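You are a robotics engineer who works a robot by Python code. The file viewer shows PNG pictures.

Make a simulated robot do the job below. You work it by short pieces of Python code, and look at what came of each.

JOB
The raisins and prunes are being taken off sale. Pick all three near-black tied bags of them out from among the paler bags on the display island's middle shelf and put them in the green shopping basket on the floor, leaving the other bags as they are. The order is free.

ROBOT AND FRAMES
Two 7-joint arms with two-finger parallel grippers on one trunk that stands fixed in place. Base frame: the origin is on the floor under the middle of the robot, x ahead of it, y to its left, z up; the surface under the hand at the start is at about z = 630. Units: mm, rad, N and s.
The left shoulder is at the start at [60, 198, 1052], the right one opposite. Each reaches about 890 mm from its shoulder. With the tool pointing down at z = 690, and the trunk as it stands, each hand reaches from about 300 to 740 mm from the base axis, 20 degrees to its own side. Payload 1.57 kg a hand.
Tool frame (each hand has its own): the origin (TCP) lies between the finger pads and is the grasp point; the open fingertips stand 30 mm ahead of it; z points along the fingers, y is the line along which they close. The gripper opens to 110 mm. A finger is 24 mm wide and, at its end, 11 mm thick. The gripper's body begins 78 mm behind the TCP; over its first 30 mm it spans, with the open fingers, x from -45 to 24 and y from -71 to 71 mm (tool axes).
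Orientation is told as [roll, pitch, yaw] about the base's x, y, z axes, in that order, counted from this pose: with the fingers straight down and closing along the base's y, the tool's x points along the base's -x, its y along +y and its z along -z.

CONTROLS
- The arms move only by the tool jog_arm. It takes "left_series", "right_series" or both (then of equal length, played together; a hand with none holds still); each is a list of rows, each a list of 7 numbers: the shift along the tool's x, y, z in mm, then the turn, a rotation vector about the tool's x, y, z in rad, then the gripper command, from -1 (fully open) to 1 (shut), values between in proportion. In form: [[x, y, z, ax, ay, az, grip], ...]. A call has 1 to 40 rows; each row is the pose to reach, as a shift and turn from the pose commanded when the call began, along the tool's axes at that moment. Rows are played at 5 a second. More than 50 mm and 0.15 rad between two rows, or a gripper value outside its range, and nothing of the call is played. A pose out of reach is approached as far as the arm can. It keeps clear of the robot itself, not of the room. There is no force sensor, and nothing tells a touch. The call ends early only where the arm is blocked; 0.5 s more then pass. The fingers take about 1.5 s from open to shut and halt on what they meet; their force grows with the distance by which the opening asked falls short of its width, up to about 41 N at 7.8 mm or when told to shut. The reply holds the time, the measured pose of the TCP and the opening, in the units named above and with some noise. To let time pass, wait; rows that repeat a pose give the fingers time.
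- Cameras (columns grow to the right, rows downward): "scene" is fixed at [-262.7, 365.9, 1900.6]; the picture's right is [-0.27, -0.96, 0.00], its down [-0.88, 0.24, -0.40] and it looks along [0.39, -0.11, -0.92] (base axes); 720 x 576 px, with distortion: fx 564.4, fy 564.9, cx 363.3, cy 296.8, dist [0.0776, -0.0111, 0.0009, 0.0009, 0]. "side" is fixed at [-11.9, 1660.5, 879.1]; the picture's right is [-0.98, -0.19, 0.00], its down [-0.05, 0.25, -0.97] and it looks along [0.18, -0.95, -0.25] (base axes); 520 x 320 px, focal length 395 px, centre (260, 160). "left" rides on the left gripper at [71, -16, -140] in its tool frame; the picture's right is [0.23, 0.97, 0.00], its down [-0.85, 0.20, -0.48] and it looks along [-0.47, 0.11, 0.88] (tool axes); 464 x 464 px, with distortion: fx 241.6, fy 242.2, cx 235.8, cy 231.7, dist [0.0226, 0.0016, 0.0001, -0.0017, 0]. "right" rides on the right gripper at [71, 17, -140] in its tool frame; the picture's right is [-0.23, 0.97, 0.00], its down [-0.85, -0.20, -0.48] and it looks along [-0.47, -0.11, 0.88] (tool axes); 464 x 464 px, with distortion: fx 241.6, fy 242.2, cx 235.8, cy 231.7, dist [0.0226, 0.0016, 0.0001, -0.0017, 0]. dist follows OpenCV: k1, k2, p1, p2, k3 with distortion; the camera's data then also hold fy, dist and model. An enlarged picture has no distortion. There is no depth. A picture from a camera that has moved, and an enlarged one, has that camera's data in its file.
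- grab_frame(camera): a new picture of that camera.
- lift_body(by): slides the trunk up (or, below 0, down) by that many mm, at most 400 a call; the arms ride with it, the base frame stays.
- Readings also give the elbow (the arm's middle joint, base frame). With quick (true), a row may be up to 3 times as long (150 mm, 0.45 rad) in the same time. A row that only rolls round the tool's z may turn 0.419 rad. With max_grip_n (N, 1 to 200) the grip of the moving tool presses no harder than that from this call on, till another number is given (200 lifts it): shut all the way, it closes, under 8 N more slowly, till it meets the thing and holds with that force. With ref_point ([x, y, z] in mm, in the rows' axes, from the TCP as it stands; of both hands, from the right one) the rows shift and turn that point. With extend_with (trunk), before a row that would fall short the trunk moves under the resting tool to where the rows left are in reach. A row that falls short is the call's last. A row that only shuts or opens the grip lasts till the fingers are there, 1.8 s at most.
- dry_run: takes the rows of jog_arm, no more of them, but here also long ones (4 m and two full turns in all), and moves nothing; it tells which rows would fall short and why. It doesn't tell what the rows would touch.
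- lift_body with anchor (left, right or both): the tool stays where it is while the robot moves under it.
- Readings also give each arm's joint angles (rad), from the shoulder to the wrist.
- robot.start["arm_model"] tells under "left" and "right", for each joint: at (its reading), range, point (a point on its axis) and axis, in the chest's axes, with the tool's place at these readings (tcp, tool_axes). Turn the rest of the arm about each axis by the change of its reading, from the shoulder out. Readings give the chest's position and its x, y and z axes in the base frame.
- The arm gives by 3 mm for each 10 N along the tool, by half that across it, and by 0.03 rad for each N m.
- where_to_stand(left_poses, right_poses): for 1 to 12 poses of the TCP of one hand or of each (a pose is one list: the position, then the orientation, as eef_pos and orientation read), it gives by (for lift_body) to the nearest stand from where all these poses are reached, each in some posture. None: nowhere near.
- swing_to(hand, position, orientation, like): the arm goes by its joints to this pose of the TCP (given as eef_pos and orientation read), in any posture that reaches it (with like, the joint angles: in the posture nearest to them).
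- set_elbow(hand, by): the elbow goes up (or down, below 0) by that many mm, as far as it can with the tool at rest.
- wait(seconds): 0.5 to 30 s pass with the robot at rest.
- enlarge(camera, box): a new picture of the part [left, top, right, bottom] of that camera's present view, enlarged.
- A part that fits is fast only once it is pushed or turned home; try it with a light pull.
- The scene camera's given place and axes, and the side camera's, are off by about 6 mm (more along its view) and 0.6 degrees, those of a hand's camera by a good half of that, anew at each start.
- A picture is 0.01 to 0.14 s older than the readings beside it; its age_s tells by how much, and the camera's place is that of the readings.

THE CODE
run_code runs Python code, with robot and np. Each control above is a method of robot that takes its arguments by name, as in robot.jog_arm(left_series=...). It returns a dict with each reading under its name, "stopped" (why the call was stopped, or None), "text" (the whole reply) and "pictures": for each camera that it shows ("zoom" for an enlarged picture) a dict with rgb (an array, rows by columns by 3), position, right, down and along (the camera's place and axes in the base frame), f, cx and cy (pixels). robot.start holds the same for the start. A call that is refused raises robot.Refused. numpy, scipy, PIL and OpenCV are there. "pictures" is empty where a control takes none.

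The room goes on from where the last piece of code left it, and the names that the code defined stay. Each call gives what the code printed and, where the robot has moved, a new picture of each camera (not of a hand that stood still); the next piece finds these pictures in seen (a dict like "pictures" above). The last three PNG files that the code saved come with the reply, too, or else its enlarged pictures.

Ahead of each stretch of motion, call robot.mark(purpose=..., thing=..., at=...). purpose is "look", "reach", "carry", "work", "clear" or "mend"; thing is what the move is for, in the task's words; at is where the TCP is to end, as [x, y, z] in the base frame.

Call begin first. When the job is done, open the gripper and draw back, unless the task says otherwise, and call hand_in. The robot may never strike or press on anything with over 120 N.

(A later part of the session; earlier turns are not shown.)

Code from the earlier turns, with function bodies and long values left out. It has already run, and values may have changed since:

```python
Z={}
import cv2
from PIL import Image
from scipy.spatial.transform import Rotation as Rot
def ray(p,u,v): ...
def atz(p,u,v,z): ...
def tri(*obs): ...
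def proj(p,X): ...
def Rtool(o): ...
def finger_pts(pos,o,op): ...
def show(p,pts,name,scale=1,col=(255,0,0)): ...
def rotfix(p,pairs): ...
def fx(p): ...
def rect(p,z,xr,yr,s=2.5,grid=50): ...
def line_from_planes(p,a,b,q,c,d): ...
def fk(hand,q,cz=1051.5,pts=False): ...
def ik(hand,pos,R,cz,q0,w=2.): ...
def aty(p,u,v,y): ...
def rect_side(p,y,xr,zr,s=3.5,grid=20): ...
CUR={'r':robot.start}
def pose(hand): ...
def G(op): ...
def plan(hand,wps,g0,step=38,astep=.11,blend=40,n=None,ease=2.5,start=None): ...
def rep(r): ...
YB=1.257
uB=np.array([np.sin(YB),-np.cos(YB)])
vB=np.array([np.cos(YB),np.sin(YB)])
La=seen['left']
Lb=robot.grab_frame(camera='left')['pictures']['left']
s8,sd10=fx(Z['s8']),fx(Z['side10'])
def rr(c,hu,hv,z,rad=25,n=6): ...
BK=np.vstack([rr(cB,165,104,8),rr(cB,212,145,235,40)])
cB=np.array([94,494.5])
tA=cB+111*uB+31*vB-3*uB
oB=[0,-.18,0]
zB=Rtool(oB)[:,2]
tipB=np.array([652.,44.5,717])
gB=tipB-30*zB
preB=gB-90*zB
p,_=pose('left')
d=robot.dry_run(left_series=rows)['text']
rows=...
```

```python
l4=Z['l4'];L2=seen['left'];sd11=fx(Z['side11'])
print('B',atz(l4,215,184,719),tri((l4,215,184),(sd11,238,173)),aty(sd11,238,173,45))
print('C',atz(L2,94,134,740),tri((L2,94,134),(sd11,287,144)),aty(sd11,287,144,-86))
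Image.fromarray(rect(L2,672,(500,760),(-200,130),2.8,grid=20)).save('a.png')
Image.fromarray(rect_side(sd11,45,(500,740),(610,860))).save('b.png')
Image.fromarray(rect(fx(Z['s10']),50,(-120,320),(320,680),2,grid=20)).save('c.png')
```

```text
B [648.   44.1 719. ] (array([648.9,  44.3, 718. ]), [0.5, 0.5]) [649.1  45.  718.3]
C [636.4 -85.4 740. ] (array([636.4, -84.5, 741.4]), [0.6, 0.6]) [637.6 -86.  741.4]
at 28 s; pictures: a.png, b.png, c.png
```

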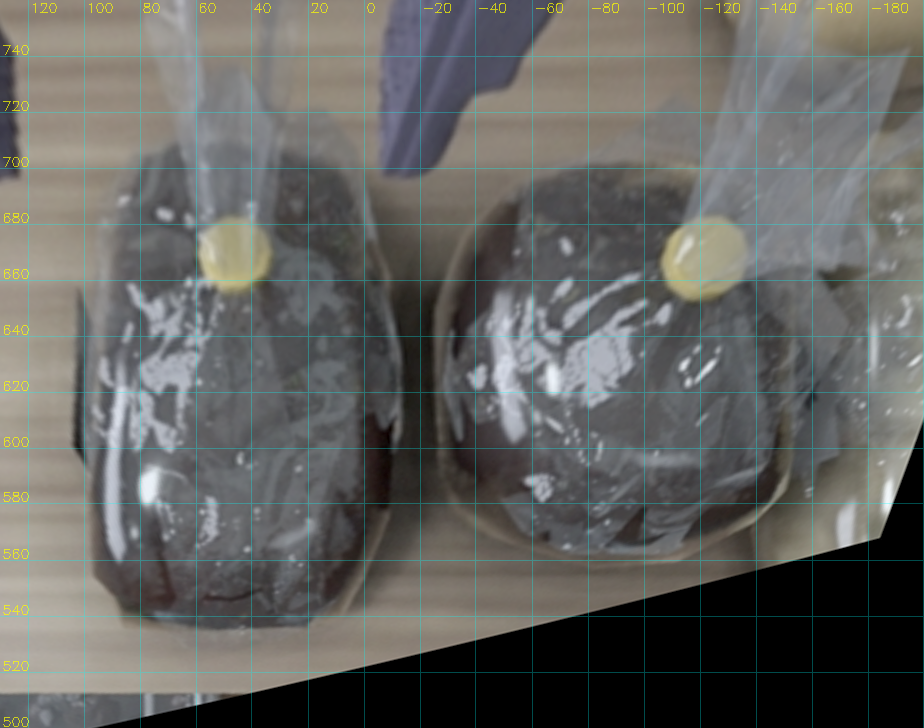

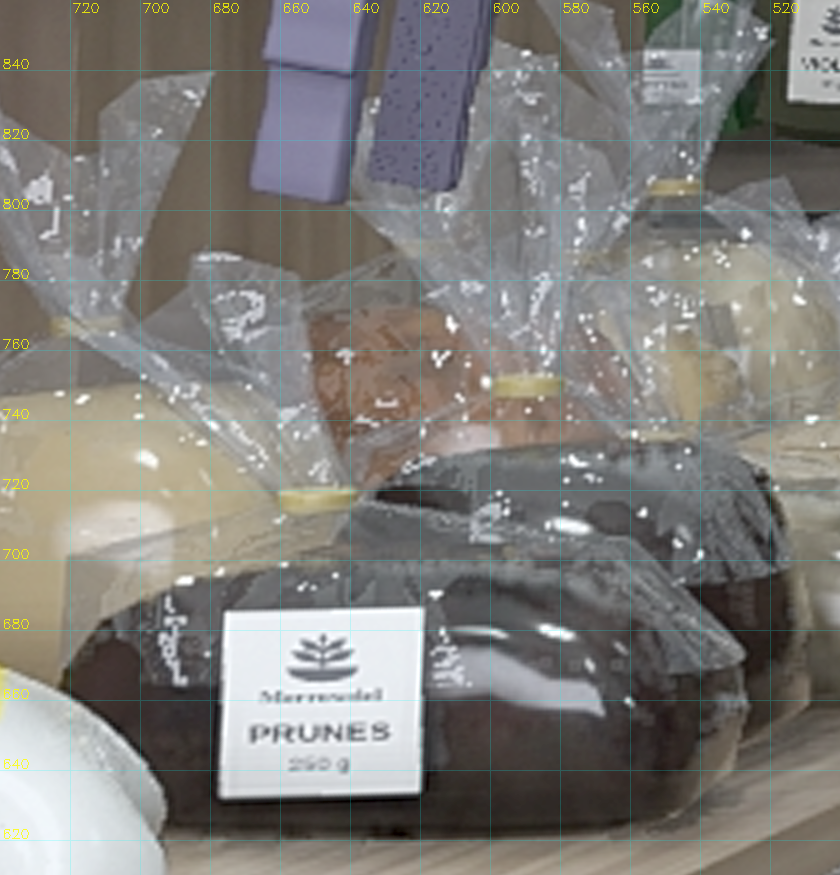

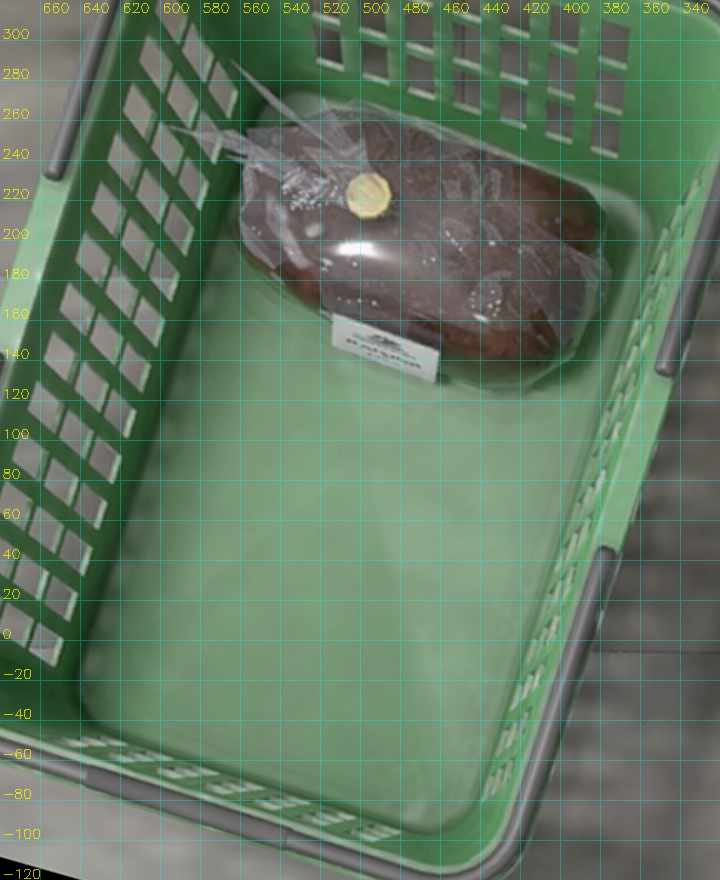

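```python
tipB=np.array([652.,46.5,716.5]);gB=tipB-30*zB
robot.mark(purpose='reach',thing='second near-black tied bag',at=list(gB))
rows,_=plan('left',[(gB,oB,G(56))],G(70),step=28)
rows.append(rows[-1][:6]+[1.0])
r=rep(robot.jog_arm(left_series=rows));print(gB)
Z['side12']=robot.enlarge(camera='side',box=[150,70,220,125])['pictures']['zoom']
Z['l5']=robot.enlarge(camera='left',box=[170,150,300,280])['pictures']['zoom']
```

```text
stopped None t 30.6
  left_eef_pos [648.3, 46.4, 749.9]
  left_orientation [0.001, -0.18, 0.003]
  left_opening 25.5
  left_joint angles [-0.089, 0.902, 0.401, 1.189, -0.78, 1.161, 0.66]
  left_elbow [319.3, 219.1, 1049.3]
  right_eef_pos [389.8, -303.1, 775.8]
  chest position [0.9, -0.5, 882.4]
[646.6  46.5 746. ]
at 31 s; pictures: scene, left, side, 061_zoom.png, 062_zoom.png
```

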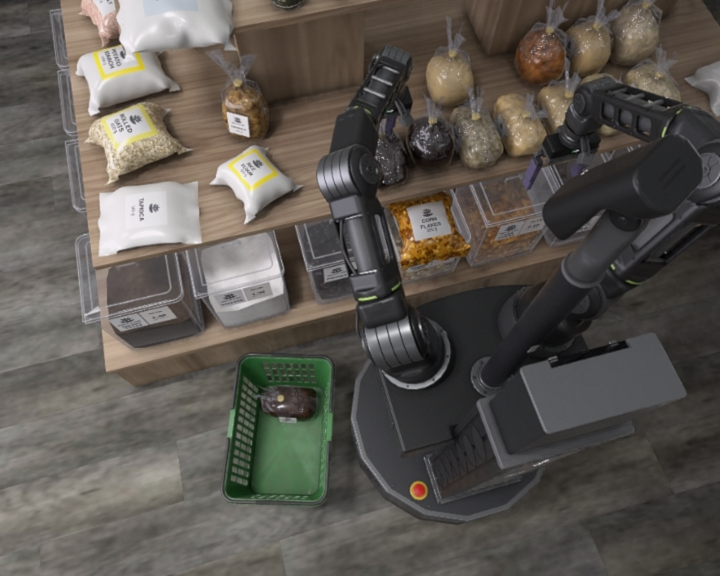

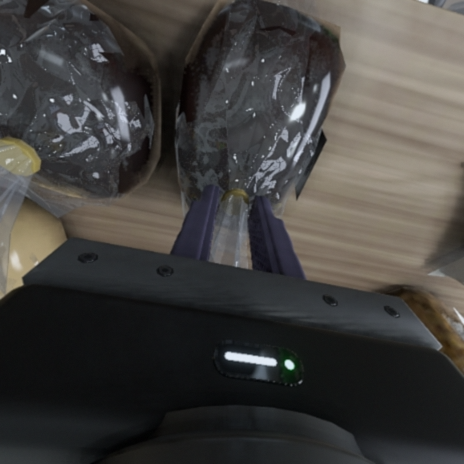

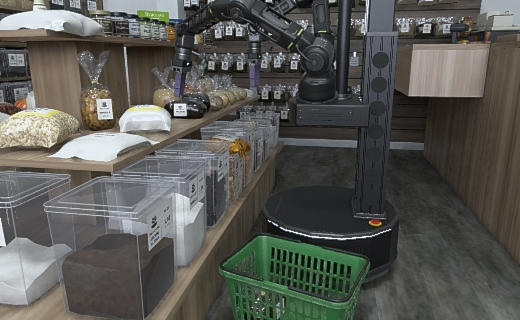

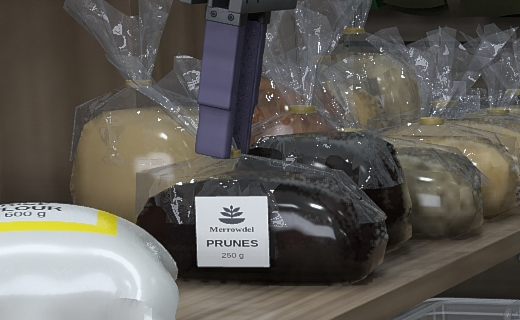

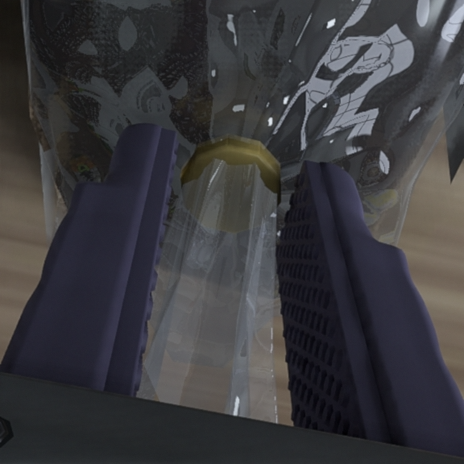

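```python
tB=cB-3*uB+23.5*vB;oBb=[0,-.18,YB]
p,Rt=pose('left')
rows,ps=plan('left',[([p[0]-4,p[1]+4,825],oB,1),([480,185,850],[0,-.18,.3],1),([290,390,750],[0,-.18,.85],1),([125,505,560],[0,-.18,1.2],1),([tB[0],tB[1],400],oBb,1)],1,step=36,blend=45,ease=3.5)
d=robot.dry_run(left_series=rows)['text'];print(len(rows),d,tB)
if d.startswith('every row'):
    robot.mark(purpose='carry',thing='second near-black tied bag',at=[tB[0],tB[1],400])
    r=rep(robot.jog_arm(left_series=rows))
    Z['s11']=robot.enlarge(camera='scene',box=[190,330,370,520])['pictures']['zoom']
    Z['side13']=robot.enlarge(camera='side',box=[200,180,390,320])['pictures']['zoom']
```

```text
32 left hand would fall short: row 21, 22, 23 (row 21: joint 4 at its end (1 is at the shoulder); short by 24.0 mm and 0.035 rad; another posture of the arm reaches the last pose; with extend_with the robot looks for a place from which the rows are in reach) [ 98.4 517.8]
at 31 s; pictures: scene, side
```

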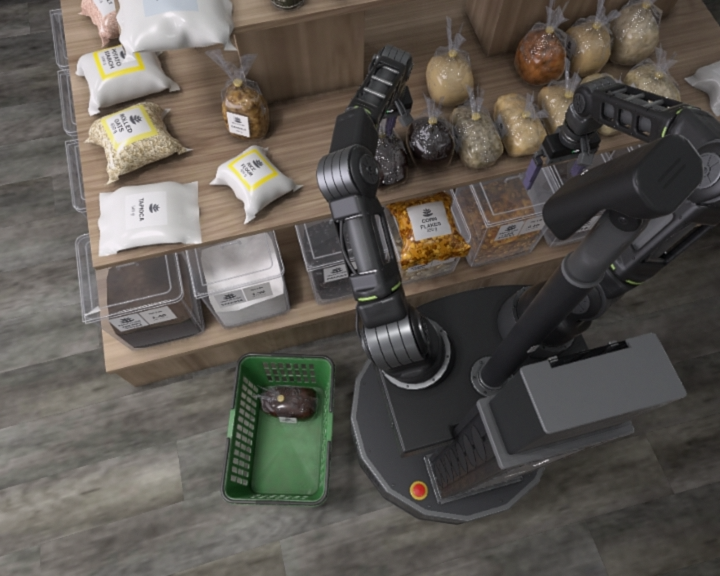

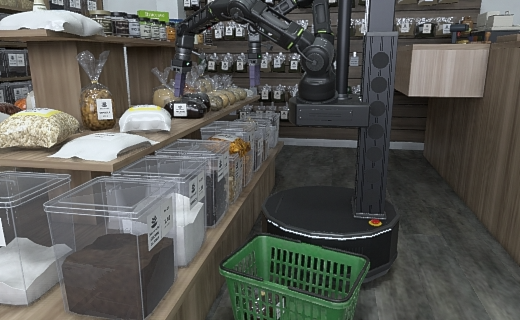

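```python
rows,ps=plan('left',[([p[0]-4,p[1]+4,825],oB,1),([500,210,850],[0,-.18,.3],1),([340,450,750],[0,-.18,.8],1),([165,560,570],[0,-.18,1.2],1),([tB[0],tB[1],400],oBb,1)],1,step=37,blend=45,ease=3.5)
def qpath(ps,q,cz=882):
    Q=[]
    for P,R,_ in ps:
        q,e=ik('left',P,R,cz,q);Q.append(np.r_[q,e])
    return np.array(Q)
Q=qpath(ps,CUR['r']['left_joint angles']);print(Q.max(0).round(2).tolist())
d=robot.dry_run(left_series=rows)['text'];print(len(rows),d,tB)
if d.startswith('every row'):
    robot.mark(purpose='carry',thing='second near-black tied bag',at=[tB[0],tB[1],400])
    r=rep(robot.jog_arm(left_series=rows))
    Z['s11']=robot.enlarge(camera='scene',box=[190,330,370,520])['pictures']['zoom']
    Z['side13']=robot.enlarge(camera='side',box=[200,180,390,320])['pictures']['zoom']
```

```text
[1.32, 0.9, 0.44, 2.33, -0.3, 1.28, 0.73, 0.02]
33 every row is in reach [ 98.4 517.8]
stopped None t 38.2
  left_eef_pos [98.2, 519.5, 397.5]
  left_orientation [-0.005, -0.184, 1.258]
  left_opening 25.5
  left_joint angles [1.384, 0.817, -0.122, 2.14, -0.262, -0.353, 0.072]
  left_elbow [103.0, 493.2, 972.1]
  right_eef_pos [390.3, -299.9, 775.0]
  chest position [1.2, 0.9, 882.2]
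at 38 s; pictures: scene, left, side, 068_zoom.png, 069_zoom.png
```

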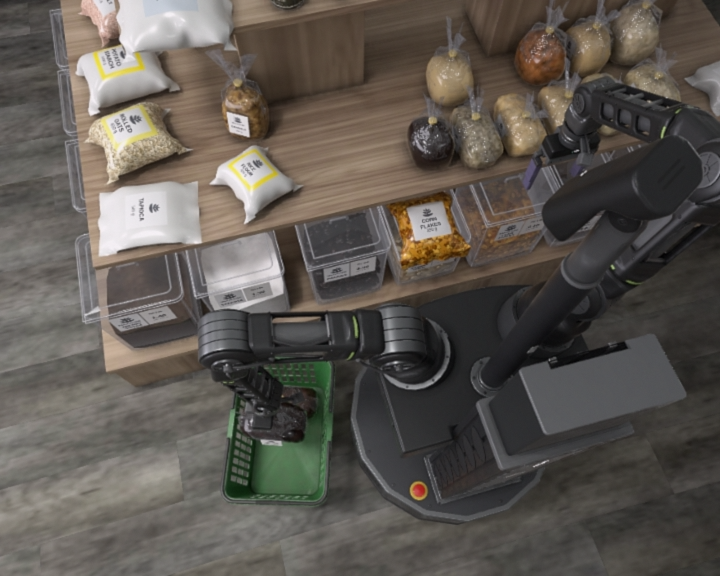

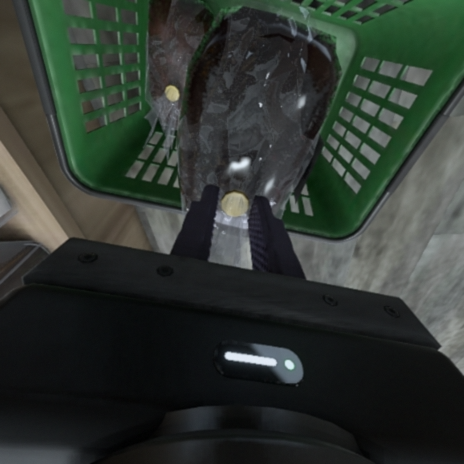

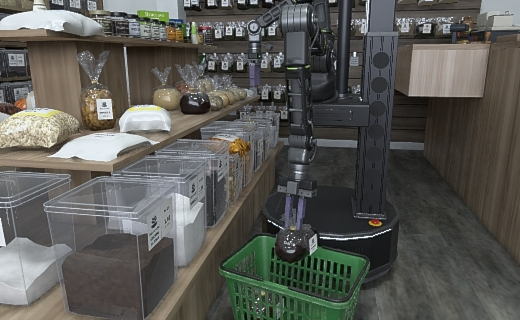

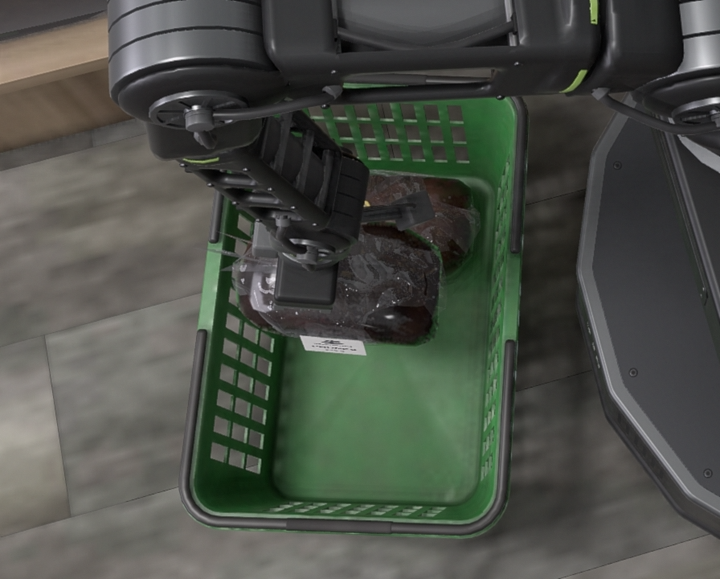

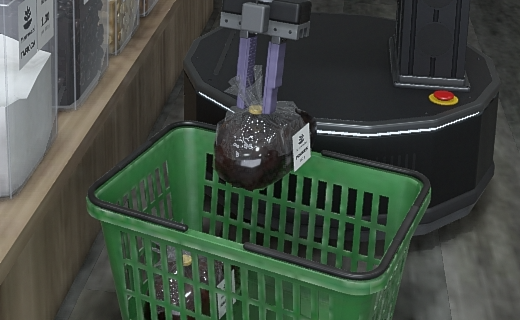

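```python
L3=seen['left']
sa=fx(robot.enlarge(camera='scene',box=[235,395,315,459])['pictures']['zoom'])
sb=fx(robot.enlarge(camera='side',box=[255,210,342,270])['pictures']['zoom'])
Image.fromarray((255*(sa['rgb']/255.)**.7).astype(np.uint8)).save('a.png')
Image.fromarray(cv2.resize((255*(sb['rgb']/255.)**.7).astype(np.uint8),None,fx=2,fy=2,interpolation=cv2.INTER_CUBIC)).save('b.png')
Image.fromarray(cv2.resize((255*(L3['rgb'][:260,130:370]/255.)**.6).astype(np.uint8),None,fx=3,fy=3,interpolation=cv2.INTER_CUBIC)).save('c.png')
```

```text
at 38 s; pictures: a.png, b.png, c.png
```

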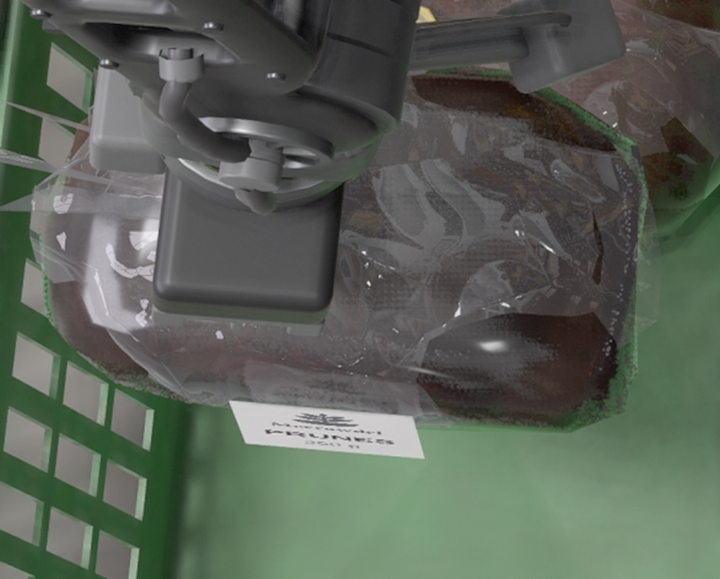

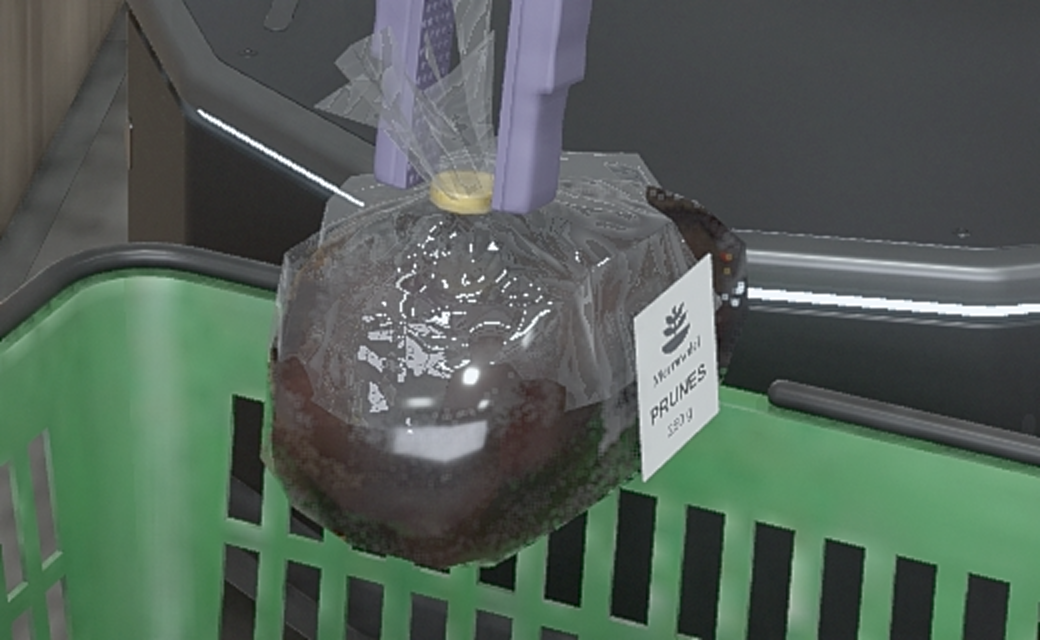

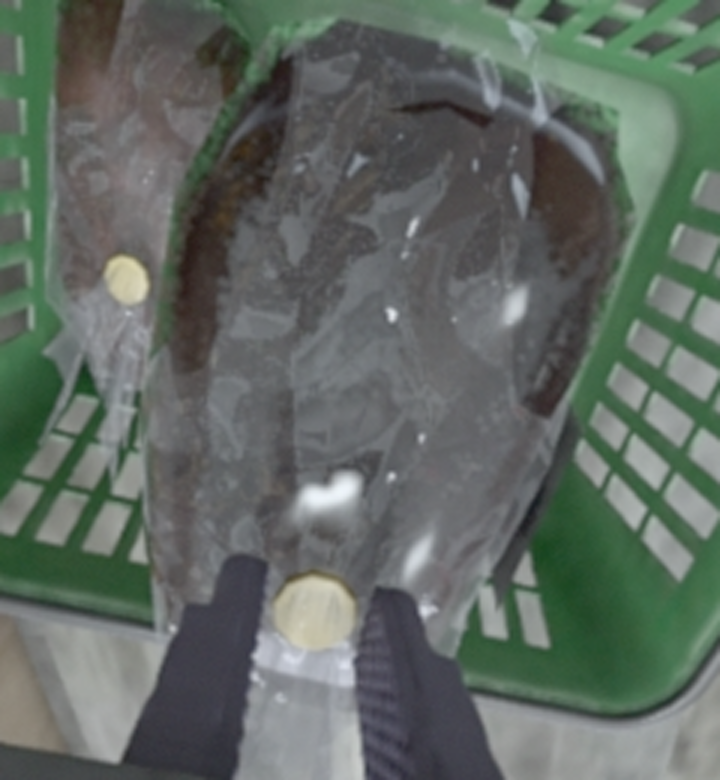

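```python
C4=[tri((sa,*a),(sb,b[0]/2,b[1]/2)) for a,b in [((229,401),(635,317)),((414,416),(710,254)),((425,459),(719,411)),((245,444),(644,481))]]
def uv(P): return np.array([(P[:2]-cB)@uB,(P[:2]-cB)@vB,P[2]])
for c,e in C4: print(uv(c),e)
print('tcp',uv(pose('left')[0]))
print('label on shelf',[aty(sd11,u,v,104) for u,v in[(218,202),(266,202),(266,248),(218,248)]])
```

```text
[-60.1  39.9 342.9] [2.0, 2.0]
[-62.  -15.3 340. ] [1.9, 1.9]
[-67.4 -13.2 291.4] [2.0, 2.0]
[-65.4  42.2 293.8] [2.1, 2.1]
tcp [ -3.7  25.1 397.5]
label on shelf [array([650.2, 104. , 691.9]), array([594.1, 104. , 693.1]), array([596.6, 104. , 642.2]), array([653.2, 104. , 640.7])]
at 38 s; pictures: none, as the robot has not moved
```

```python
tB=cB-3*uB+22*vB
robot.mark(purpose='carry',thing='second near-black tied bag',at=[tB[0],tB[1],127])
rows,ps=plan('left',[([tB[0],tB[1],280],[0,-.12,YB],1),([tB[0],tB[1],127],[0,-.12,YB],1)],1,step=30,ease=3.5)
r=rep(robot.jog_arm(left_series=rows));print(tB)
Z['s12']=robot.enlarge(camera='scene',box=[190,330,370,520])['pictures']['zoom']
```

```text
stopped None t 41.3
  left_eef_pos [100.5, 513.2, 127.2]
  left_orientation [0.002, -0.119, 1.252]
  left_opening 25.5
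  left_joint angles [1.466, 1.728, -0.054, 1.063, -0.286, -0.117, 0.091]
  left_elbow [88.7, 449.8, 702.8]
  right_eef_pos [390.3, -299.9, 775.0]
  chest position [1.1, 0.8, 882.2]
[ 97.9 516.4]
at 41 s; pictures: scene, left, side, 074_zoom.png
```

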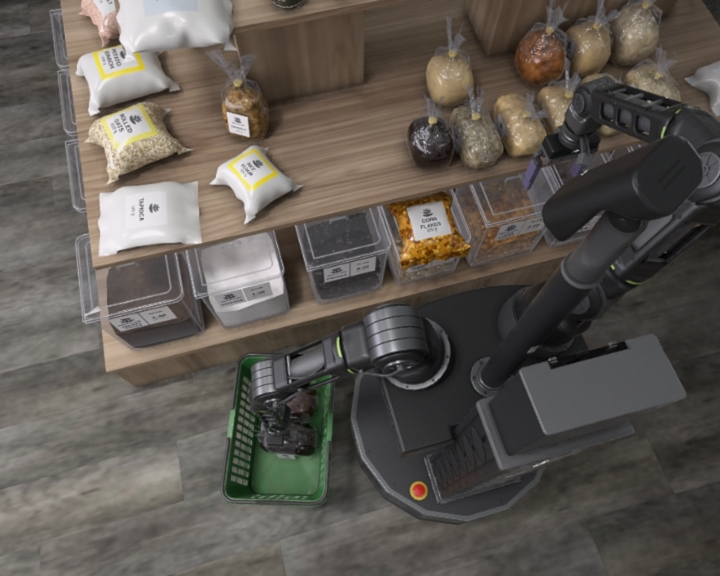

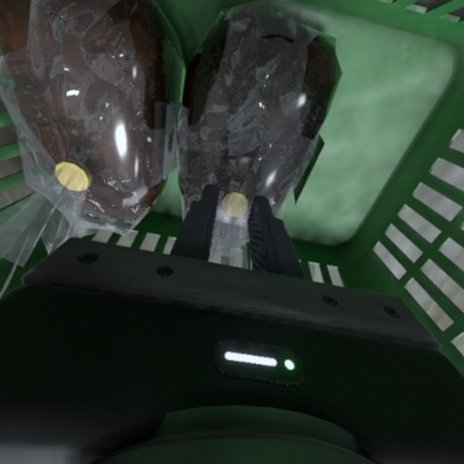

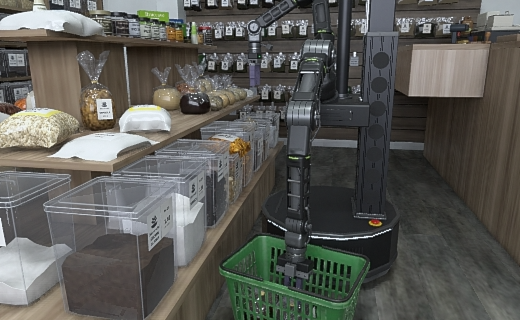

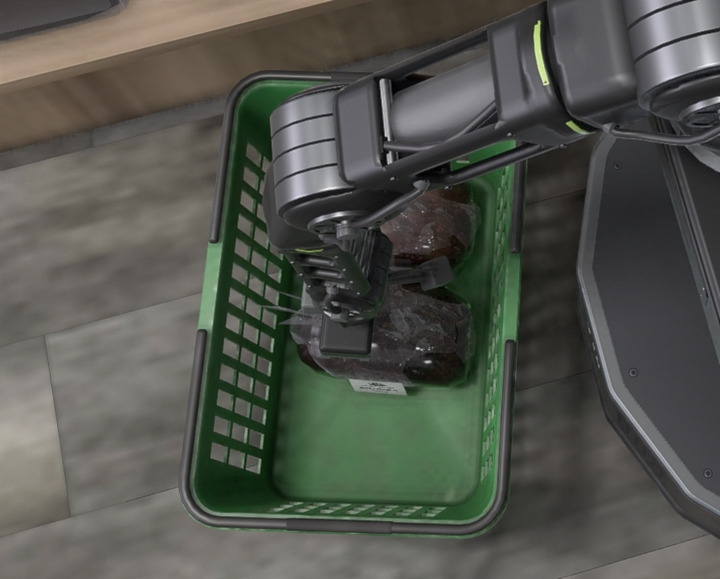

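```python
oC=[0,-.28,-.18];zC=Rtool(oC)[:,2];tipC=np.array([640.,-85.5,741]);gC=tipC-30*zC;preC=gC-85*zC;print(gC,preC)
p,_=pose('left')
up=np.array([p[0]+8,p[1]+8,330])
WC=[([185,545,560],[0,-.16,1.15],G(66)),([350,420,760],[0,-.24,.65],G(70)),([500,120,860],[0,-.28,.1],G(70)),([570,-65,870],[0,-.28,-.16],G(70)),(preC,oC,G(70))]
rows1,ps1=plan('left',[(up,[0,-.12,YB],G(62))],G(62),step=42,ease=2)
rows2,ps2=plan('left',WC,G(62),step=42,blend=55,start=(up,Rtool([0,-.12,YB])))
Q=qpath(ps1+ps2,CUR['r']['left_joint angles']);print(Q.max(0).round(2).tolist(),Q[-1].round(2).tolist())
p0,Rs=pose('left')
allrows=[list(map(float,np.r_[Rs.T@(P-p0),Rot.from_matrix(Rs.T@R).as_rotvec(),g])) for P,R,g in ps1+ps2]
d=robot.dry_run(left_series=allrows)['text'];print(len(allrows),d)
if d.startswith('every row'):
    robot.mark(purpose='clear',thing='second near-black tied bag',at=list(up))
    r=rep(robot.jog_arm(left_series=[[0,0,0,0,0,0,G(62)]]+rows1))
    rows,ps=plan('left',WC,G(62),step=42,blend=55)
    if r['stopped'] is None and r['left_opening']>55:
        robot.mark(purpose='reach',thing='third near-black tied bag',at=list(preC))
        r=rep(robot.jog_arm(left_series=rows))
        Z['l6']=robot.enlarge(camera='left',box=[140,70,340,270])['pictures']['zoom']
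        Z['s13']=robot.enlarge(camera='scene',box=[190,330,370,520])['pictures']['zoom']
        Z['side14']=robot.enlarge(camera='side',box=[155,55,240,125])['pictures']['zoom']
```

```text
[631.8 -84.  769.8] [608.7 -79.8 851.5]
[1.45, 1.67, 0.45, 2.39, -0.19, 1.27, 0.8, 0.03] [-0.35, 0.87, 0.43, 1.09, -0.77, 1.27, 0.66, 0.0]
37 every row is in reach
stopped None t 44.2
  left_eef_pos [107.4, 523.6, 329.0]
  left_orientation [0.002, -0.119, 1.252]
  left_opening 62.4
  left_joint angles [1.361, 1.031, -0.119, 1.899, -0.239, -0.258, 0.093]
  left_elbow [110.5, 504.0, 907.3]
  right_eef_pos [390.3, -299.9, 775.0]
  chest position [1.2, 0.8, 882.2]
stopped None t 51.2
  left_eef_pos [609.9, -74.7, 854.7]
  left_orientation [-0.001, -0.282, -0.17]
  left_opening 70.8
  left_joint angles [-0.429, 0.826, 0.271, 1.115, -0.642, 1.22, 0.618]
  left_elbow [283.1, 155.9, 1094.7]
  right_eef_pos [390.3, -300.5, 774.2]
  chest position [1.2, -1.3, 883.1]
at 51 s; pictures: scene, left, side, 079_zoom.png, 080_zoom.png, 081_zoom.png
```

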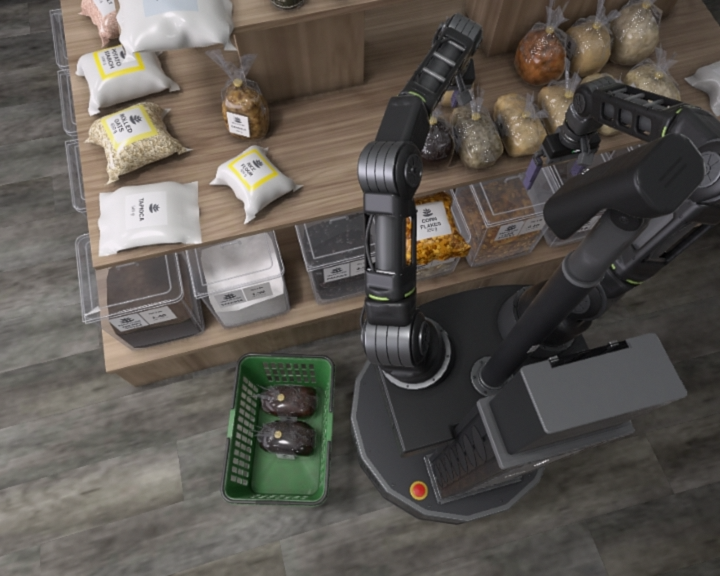

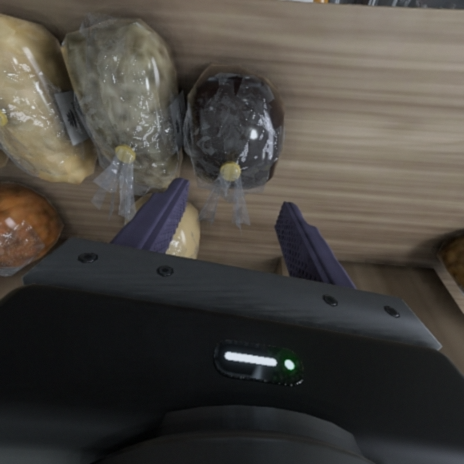

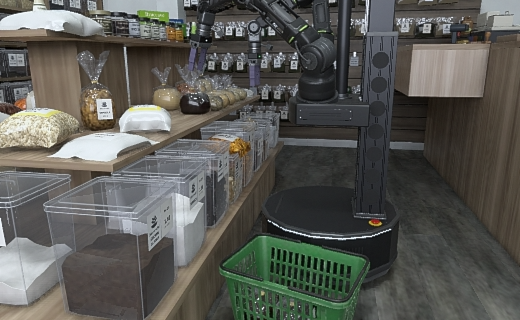

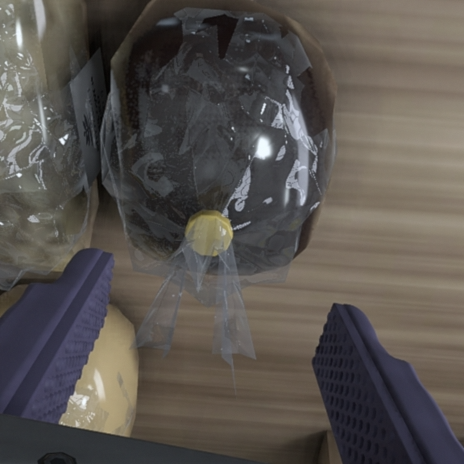

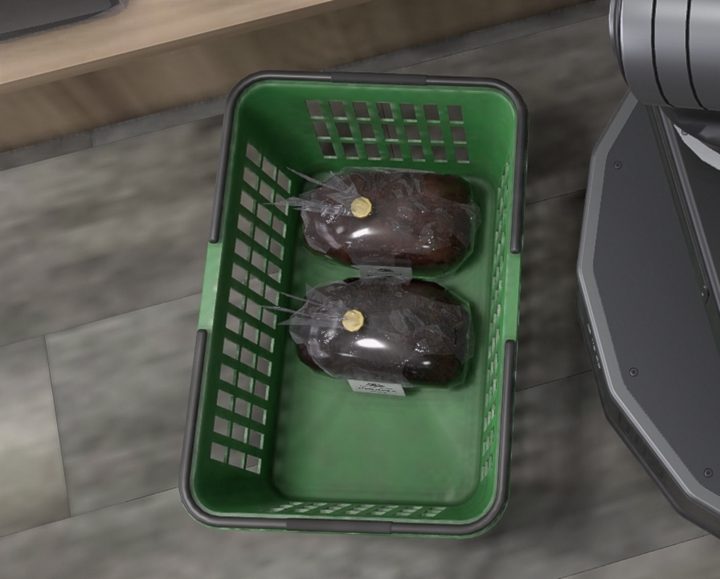

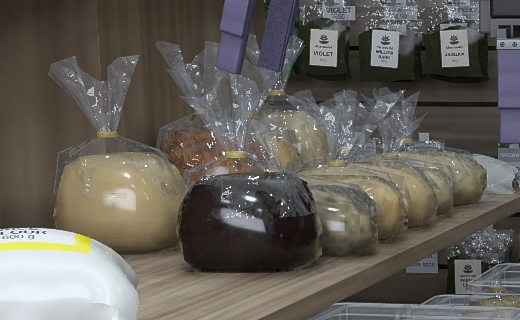

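```python
l6=Z['l6'];L4=seen['left'];sd14=fx(Z['side14']);s13=fx(Z['s13'])
print('C',atz(l6,209,232,741),tri((l6,209,232),(sd14,235,155)),aty(sd14,235,155,-85))
Image.fromarray(rect(L4,678,(520,760),(-240,40),3,grid=20)).save('a.png')
def rect_uv(p,z,ur=(-230,230),vr=(-170,170),s=2.):
    us=np.arange(ur[1],ur[0],-1/s);vs=np.arange(vr[1],vr[0],-1/s);V,U=np.meshgrid(vs,us)
    XY=cB+U.reshape(-1,1)*uB+V.reshape(-1,1)*vB
    q=proj(p,np.c_[XY,np.full(len(XY),z)]).reshape(U.shape+(2,)).astype(np.float32)
    im=cv2.remap(np.ascontiguousarray(p['rgb']),q[...,0],q[...,1],cv2.INTER_CUBIC);im=(255*(im/255.)**.7).astype(np.uint8);ov=im.copy()
    for u in range(-220,230,20):
        k=int((ur[1]-u)*s);cv2.line(ov,(0,k),(im.shape[1],k),(255,255,0),1);cv2.putText(im,str(u),(2,k-2),0,.4,(255,255,0),1)
    for v in range(-160,170,20):
        k=int((vr[1]-v)*s);cv2.line(ov,(k,0),(k,im.shape[0]),(255,255,0),1);cv2.putText(im,str(v),(k+2,12),0,.35,(255,255,0),1)
    return cv2.addWeighted(im,.8,ov,.2,0)
Image.fromarray(np.hstack([rect_uv(s13,45),rect_uv(s13,5)])).save('b.png')
print(uv(atz(s13,352,321,98)),uv(atz(s13,361,207,101)))
```

```text
C [636.3 -87.3 741. ] (array([638.4, -87.4, 738.2]), [0.5, 0.5]) [638.  -85.  738.6]
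[-3.9 31.7 98. ] [112.8  33.2 101. ]
at 51 s; pictures: a.png, b.png
```

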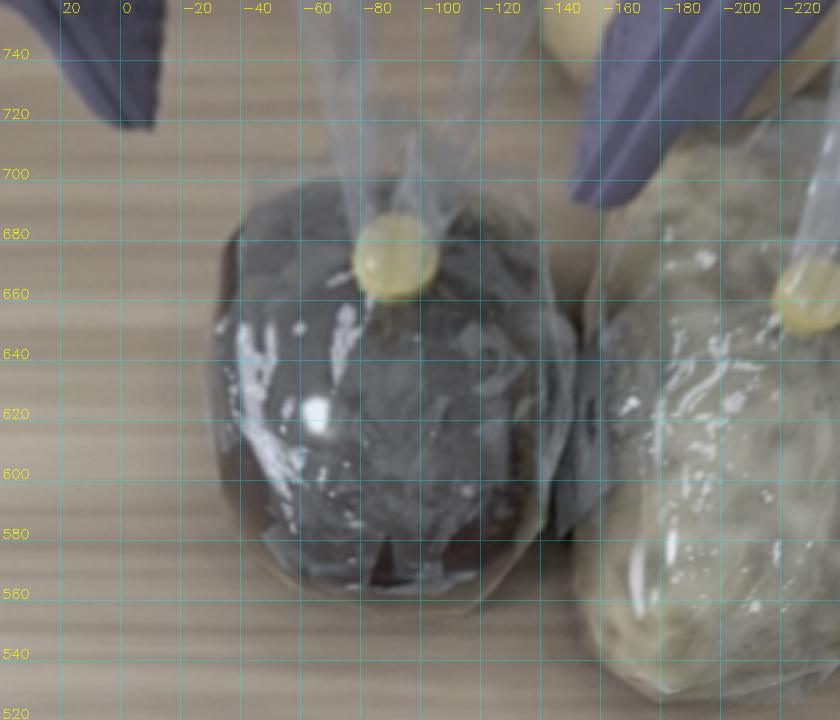

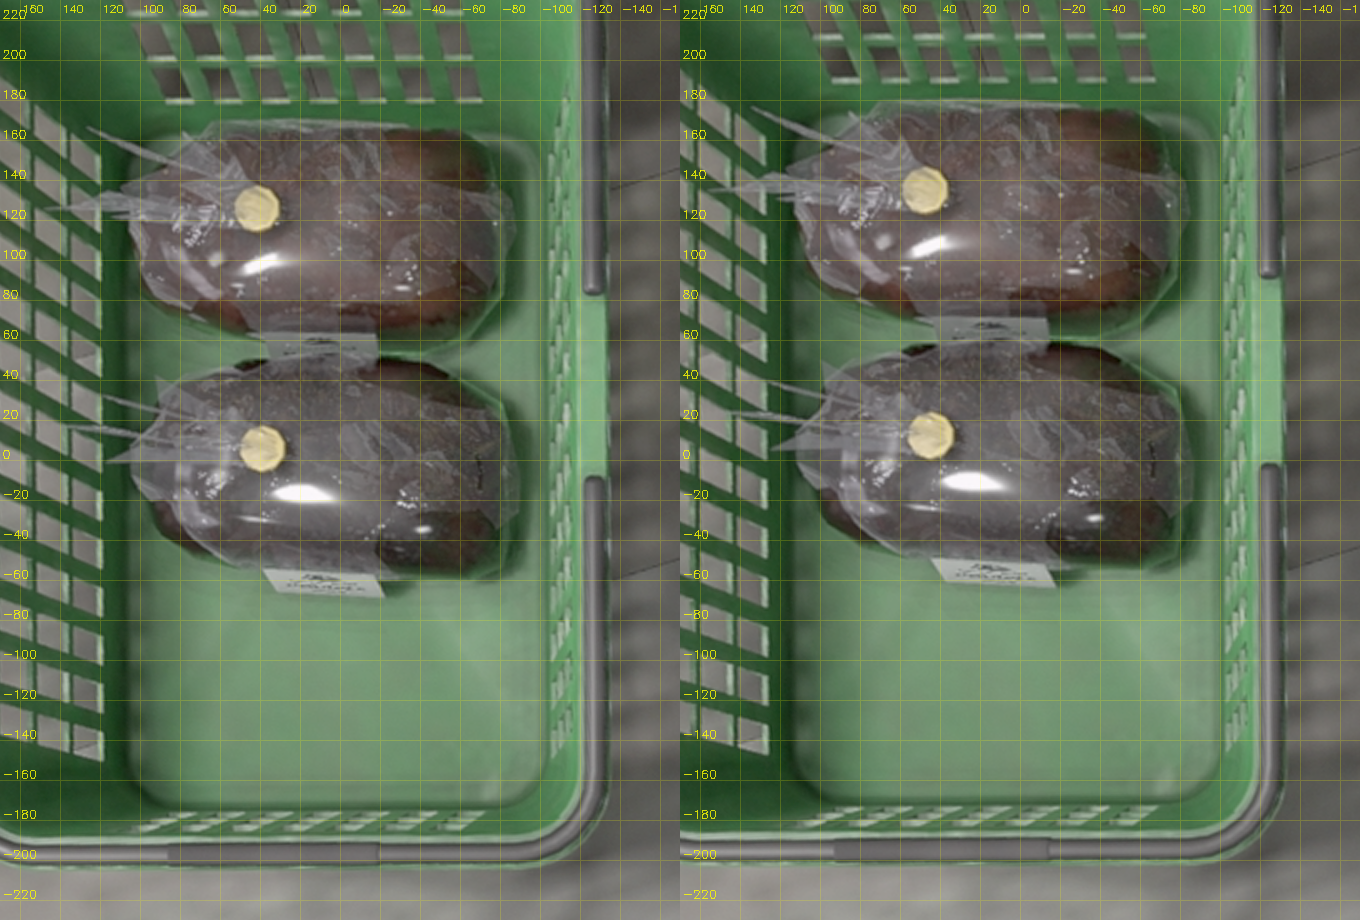

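```python
tipC=np.array([641.,-86,739.5]);gC=tipC-30*zC
robot.mark(purpose='reach',thing='third near-black tied bag',at=list(gC))
rows,_=plan('left',[(gC,oC,G(56))],G(70),step=28)
rows.append(rows[-1][:6]+[1.0])
r=rep(robot.jog_arm(left_series=rows));print(gC)
Z['side15']=robot.enlarge(camera='side',box=[160,70,230,125])['pictures']['zoom']
Z['l7']=robot.enlarge(camera='left',box=[170,150,300,280])['pictures']['zoom']
```

```text
stopped None t 53.4
  left_eef_pos [633.4, -85.3, 768.5]
  left_orientation [-0.007, -0.277, -0.182]
  left_opening 37.5
  left_joint angles [-0.38, 0.974, 0.265, 1.107, -0.695, 1.084, 0.627]
  left_elbow [312.1, 144.3, 1057.0]
  right_eef_pos [390.2, -300.4, 774.2]
  chest position [1.3, -0.8, 881.8]
[632.8 -84.5 768.3]
at 53 s; pictures: scene, left, side, 084_zoom.png, 085_zoom.png
```

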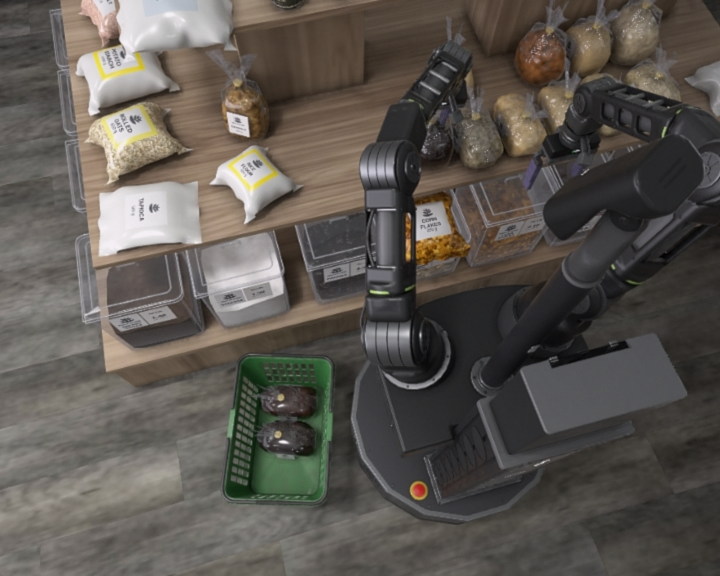

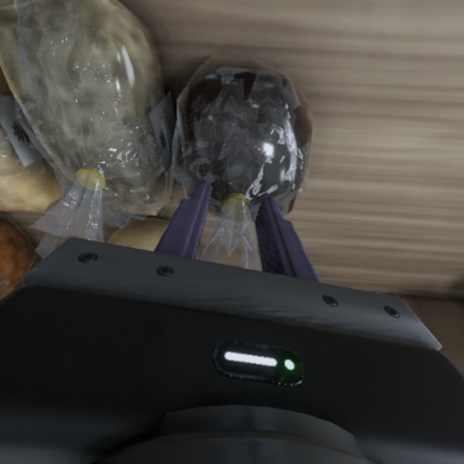

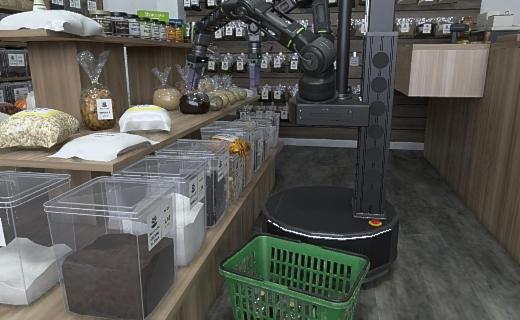

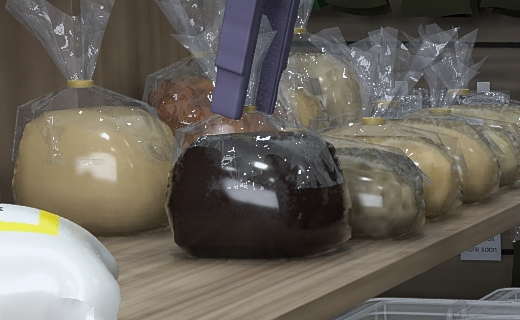

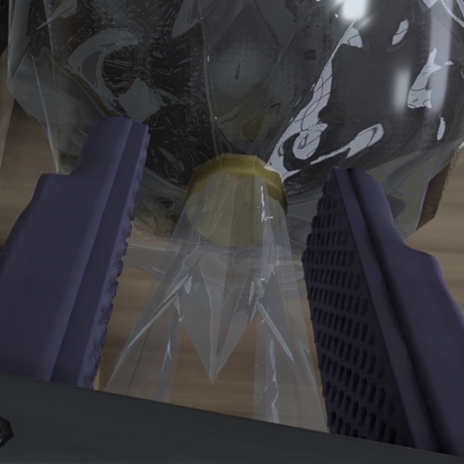

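```python
L5=seen['left']
p,Rt=pose('left')
robot.mark(purpose='carry',thing='third near-black tied bag',at=[615,-55,830])
rows,_=plan('left',[([p[0]-2,p[1]+6,800],oC,1),([615,-55,830],oC,1)],1,step=20,blend=20)
r=rep(robot.jog_arm(left_series=rows))
Z['side16']=robot.enlarge(camera='side',box=[155,50,245,125])['pictures']['zoom']
Z['l8']=robot.enlarge(camera='left',box=[170,150,300,280])['pictures']['zoom']
```

```text
stopped None t 55.2
  left_eef_pos [613.5, -56.0, 828.6]
  left_orientation [0.008, -0.279, -0.179]
  left_opening 37.5
  left_joint angles [-0.38, 0.812, 0.274, 1.194, -0.663, 1.162, 0.613]
  left_elbow [286.9, 168.0, 1092.8]
  right_eef_pos [390.3, -300.5, 774.2]
  chest position [1.7, -0.8, 881.7]
at 55 s; pictures: scene, left, side, 088_zoom.png, 089_zoom.png
```

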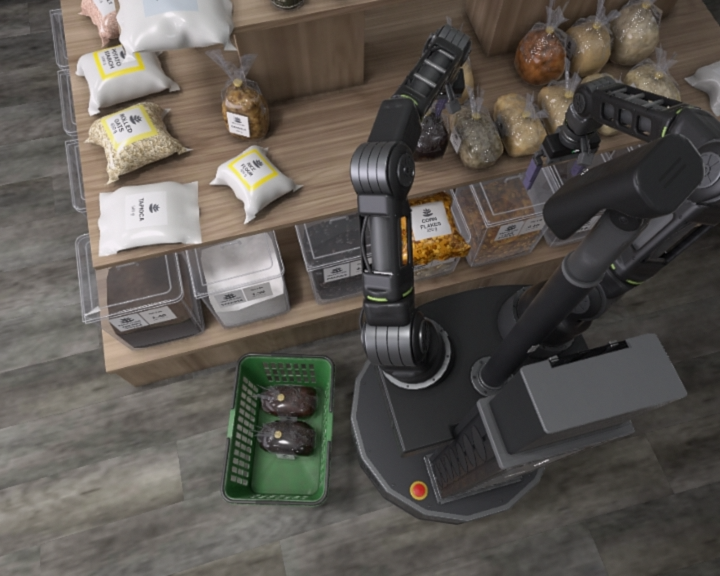

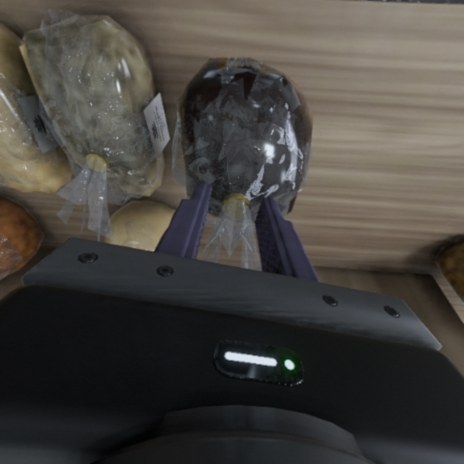

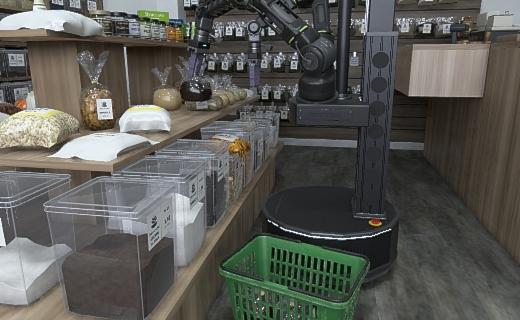

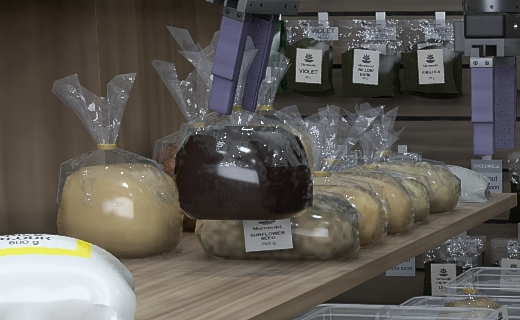

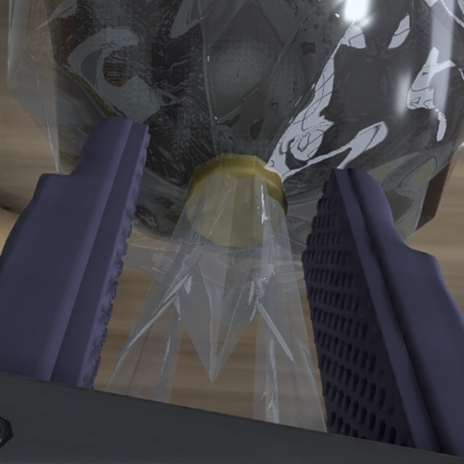

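```python
tC=cB-119*uB+8*vB;oCb=[0,-.28,1.14]
rows,ps=plan('left',[([520,150,865],[0,-.28,.1],1),([355,450,780],[0,-.28,.6],1),([130,600,610],[0,-.28,1.0],1),([tC[0],tC[1],415],oCb,1)],1,step=37,blend=55,ease=3.5)
Q=qpath(ps,CUR['r']['left_joint angles']);print(Q.max(0).round(2).tolist())
d=robot.dry_run(left_series=rows)['text'];print(len(rows),d,tC)
if d.startswith('every row'):
    robot.mark(purpose='carry',thing='third near-black tied bag',at=[tC[0],tC[1],415])
    r=rep(robot.jog_arm(left_series=rows))
    Z['s14']=robot.enlarge(camera='scene',box=[190,350,370,540])['pictures']['zoom']
    Z['side17']=robot.enlarge(camera='side',box=[210,180,400,320])['pictures']['zoom']
```

```text
[1.34, 0.9, 0.27, 2.35, 2.22, 1.15, 0.68, 0.13]
35 every row is in reach [-16.7 538.8]
stopped None t 63.3
  left_eef_pos [-12.8, 538.2, 412.4]
  left_orientation [-0.004, -0.281, 1.136]
  left_opening 37.5
  left_joint angles [1.321, 0.92, -0.567, 2.112, 2.241, 0.721, -2.621]
  left_elbow [105.1, 498.0, 945.7]
  right_eef_pos [388.7, -300.1, 775.1]
  chest position [1.3, 0.1, 884.2]
at 63 s; pictures: scene, left, side, 093_zoom.png, 094_zoom.png
```

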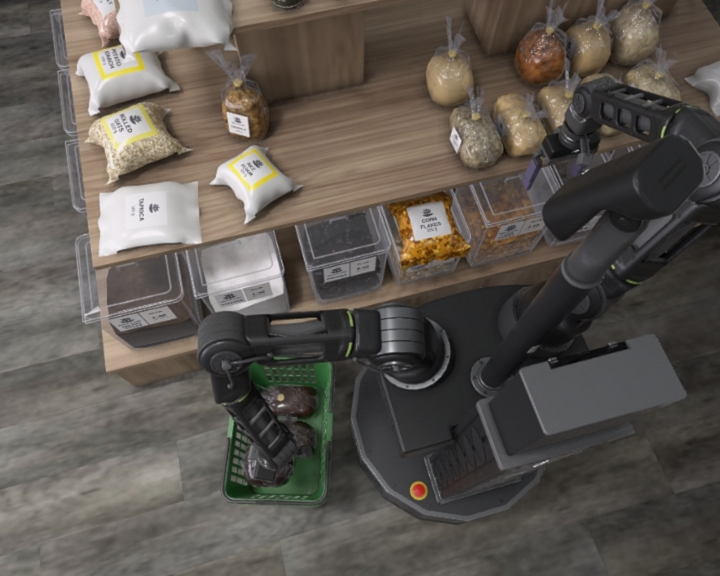

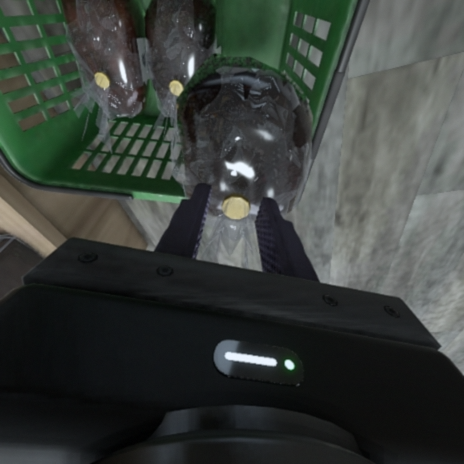

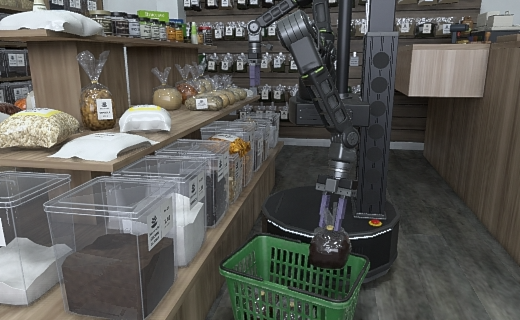

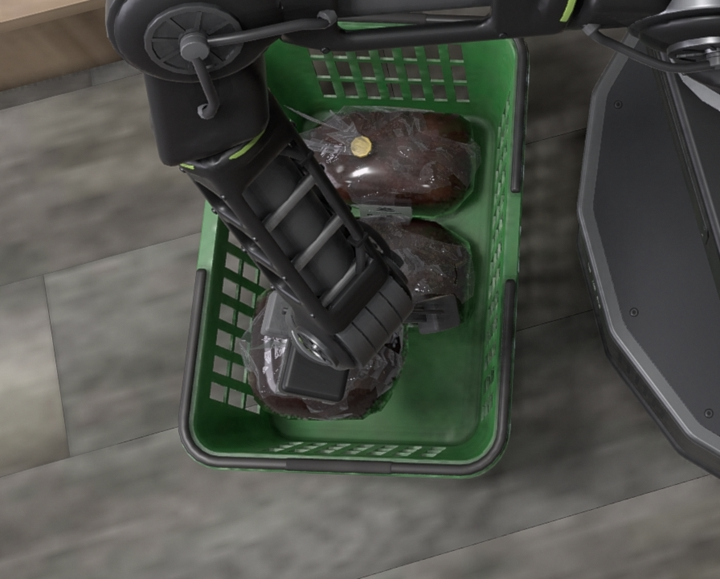

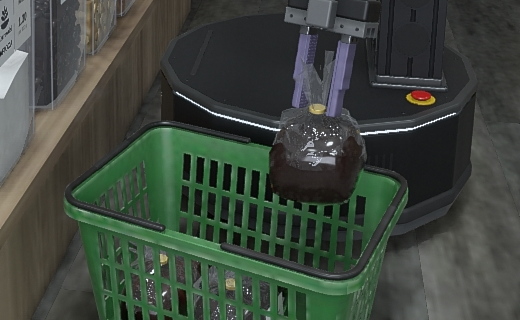

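```python
s14,sd17=fx(Z['s14']),fx(Z['side17'])
print('tcp',uv(pose('left')[0]),'bag edges u',uv(atz(s14,320,420,322)),uv(atz(s14,262,350,322)),uv(atz(s14,400,370,322)))
tC=cB-118*uB+7*vB
rows,ps=plan('left',[([tC[0],tC[1],145],oCb,1)],1,step=28,ease=4)
Q=qpath(ps,CUR['r']['left_joint angles']);print(Q[[0,5,-1]].round(2).tolist())
d=robot.dry_run(left_series=rows)['text'];print(len(rows),d,tC)
if d.startswith('every row'):
    robot.mark(purpose='carry',thing='third near-black tied bag',at=[tC[0],tC[1],145])
    r=rep(robot.jog_arm(left_series=rows))
    Z['s15']=robot.enlarge(camera='scene',box=[190,330,370,520])['pictures']['zoom']
    Z['side18']=robot.enlarge(camera='side',box=[210,180,400,320])['pictures']['zoom']
```

```text
tcp [-115.1    8.6  412.4] bag edges u [-176.1   13.3  322. ] [-120.1   69.7  322. ] [-132.4  -51.7  322. ]
[[1.32, 0.93, -0.56, 2.1, 2.24, 0.72, -2.61, 0.0], [1.38, 1.25, -0.48, 1.8, 2.38, 0.72, -2.63, 0.0], [1.52, 1.75, -0.4, 1.11, 2.36, 0.53, -2.51, 0.0]]
14 every row is in reach [-16.1 537.6]
stopped None t 66.4
  left_eef_pos [-15.3, 540.4, 143.4]
  left_orientation [-0.004, -0.279, 1.145]
  left_opening 37.5
  left_joint angles [1.52, 1.754, -0.407, 1.1, 2.353, 0.529, -2.491]
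  left_elbow [59.6, 446.2, 695.6]
  right_eef_pos [388.7, -300.1, 775.1]
  chest position [0.0, -0.2, 881.5]
at 66 s; pictures: scene, left, side, 098_zoom.png, 099_zoom.png
```

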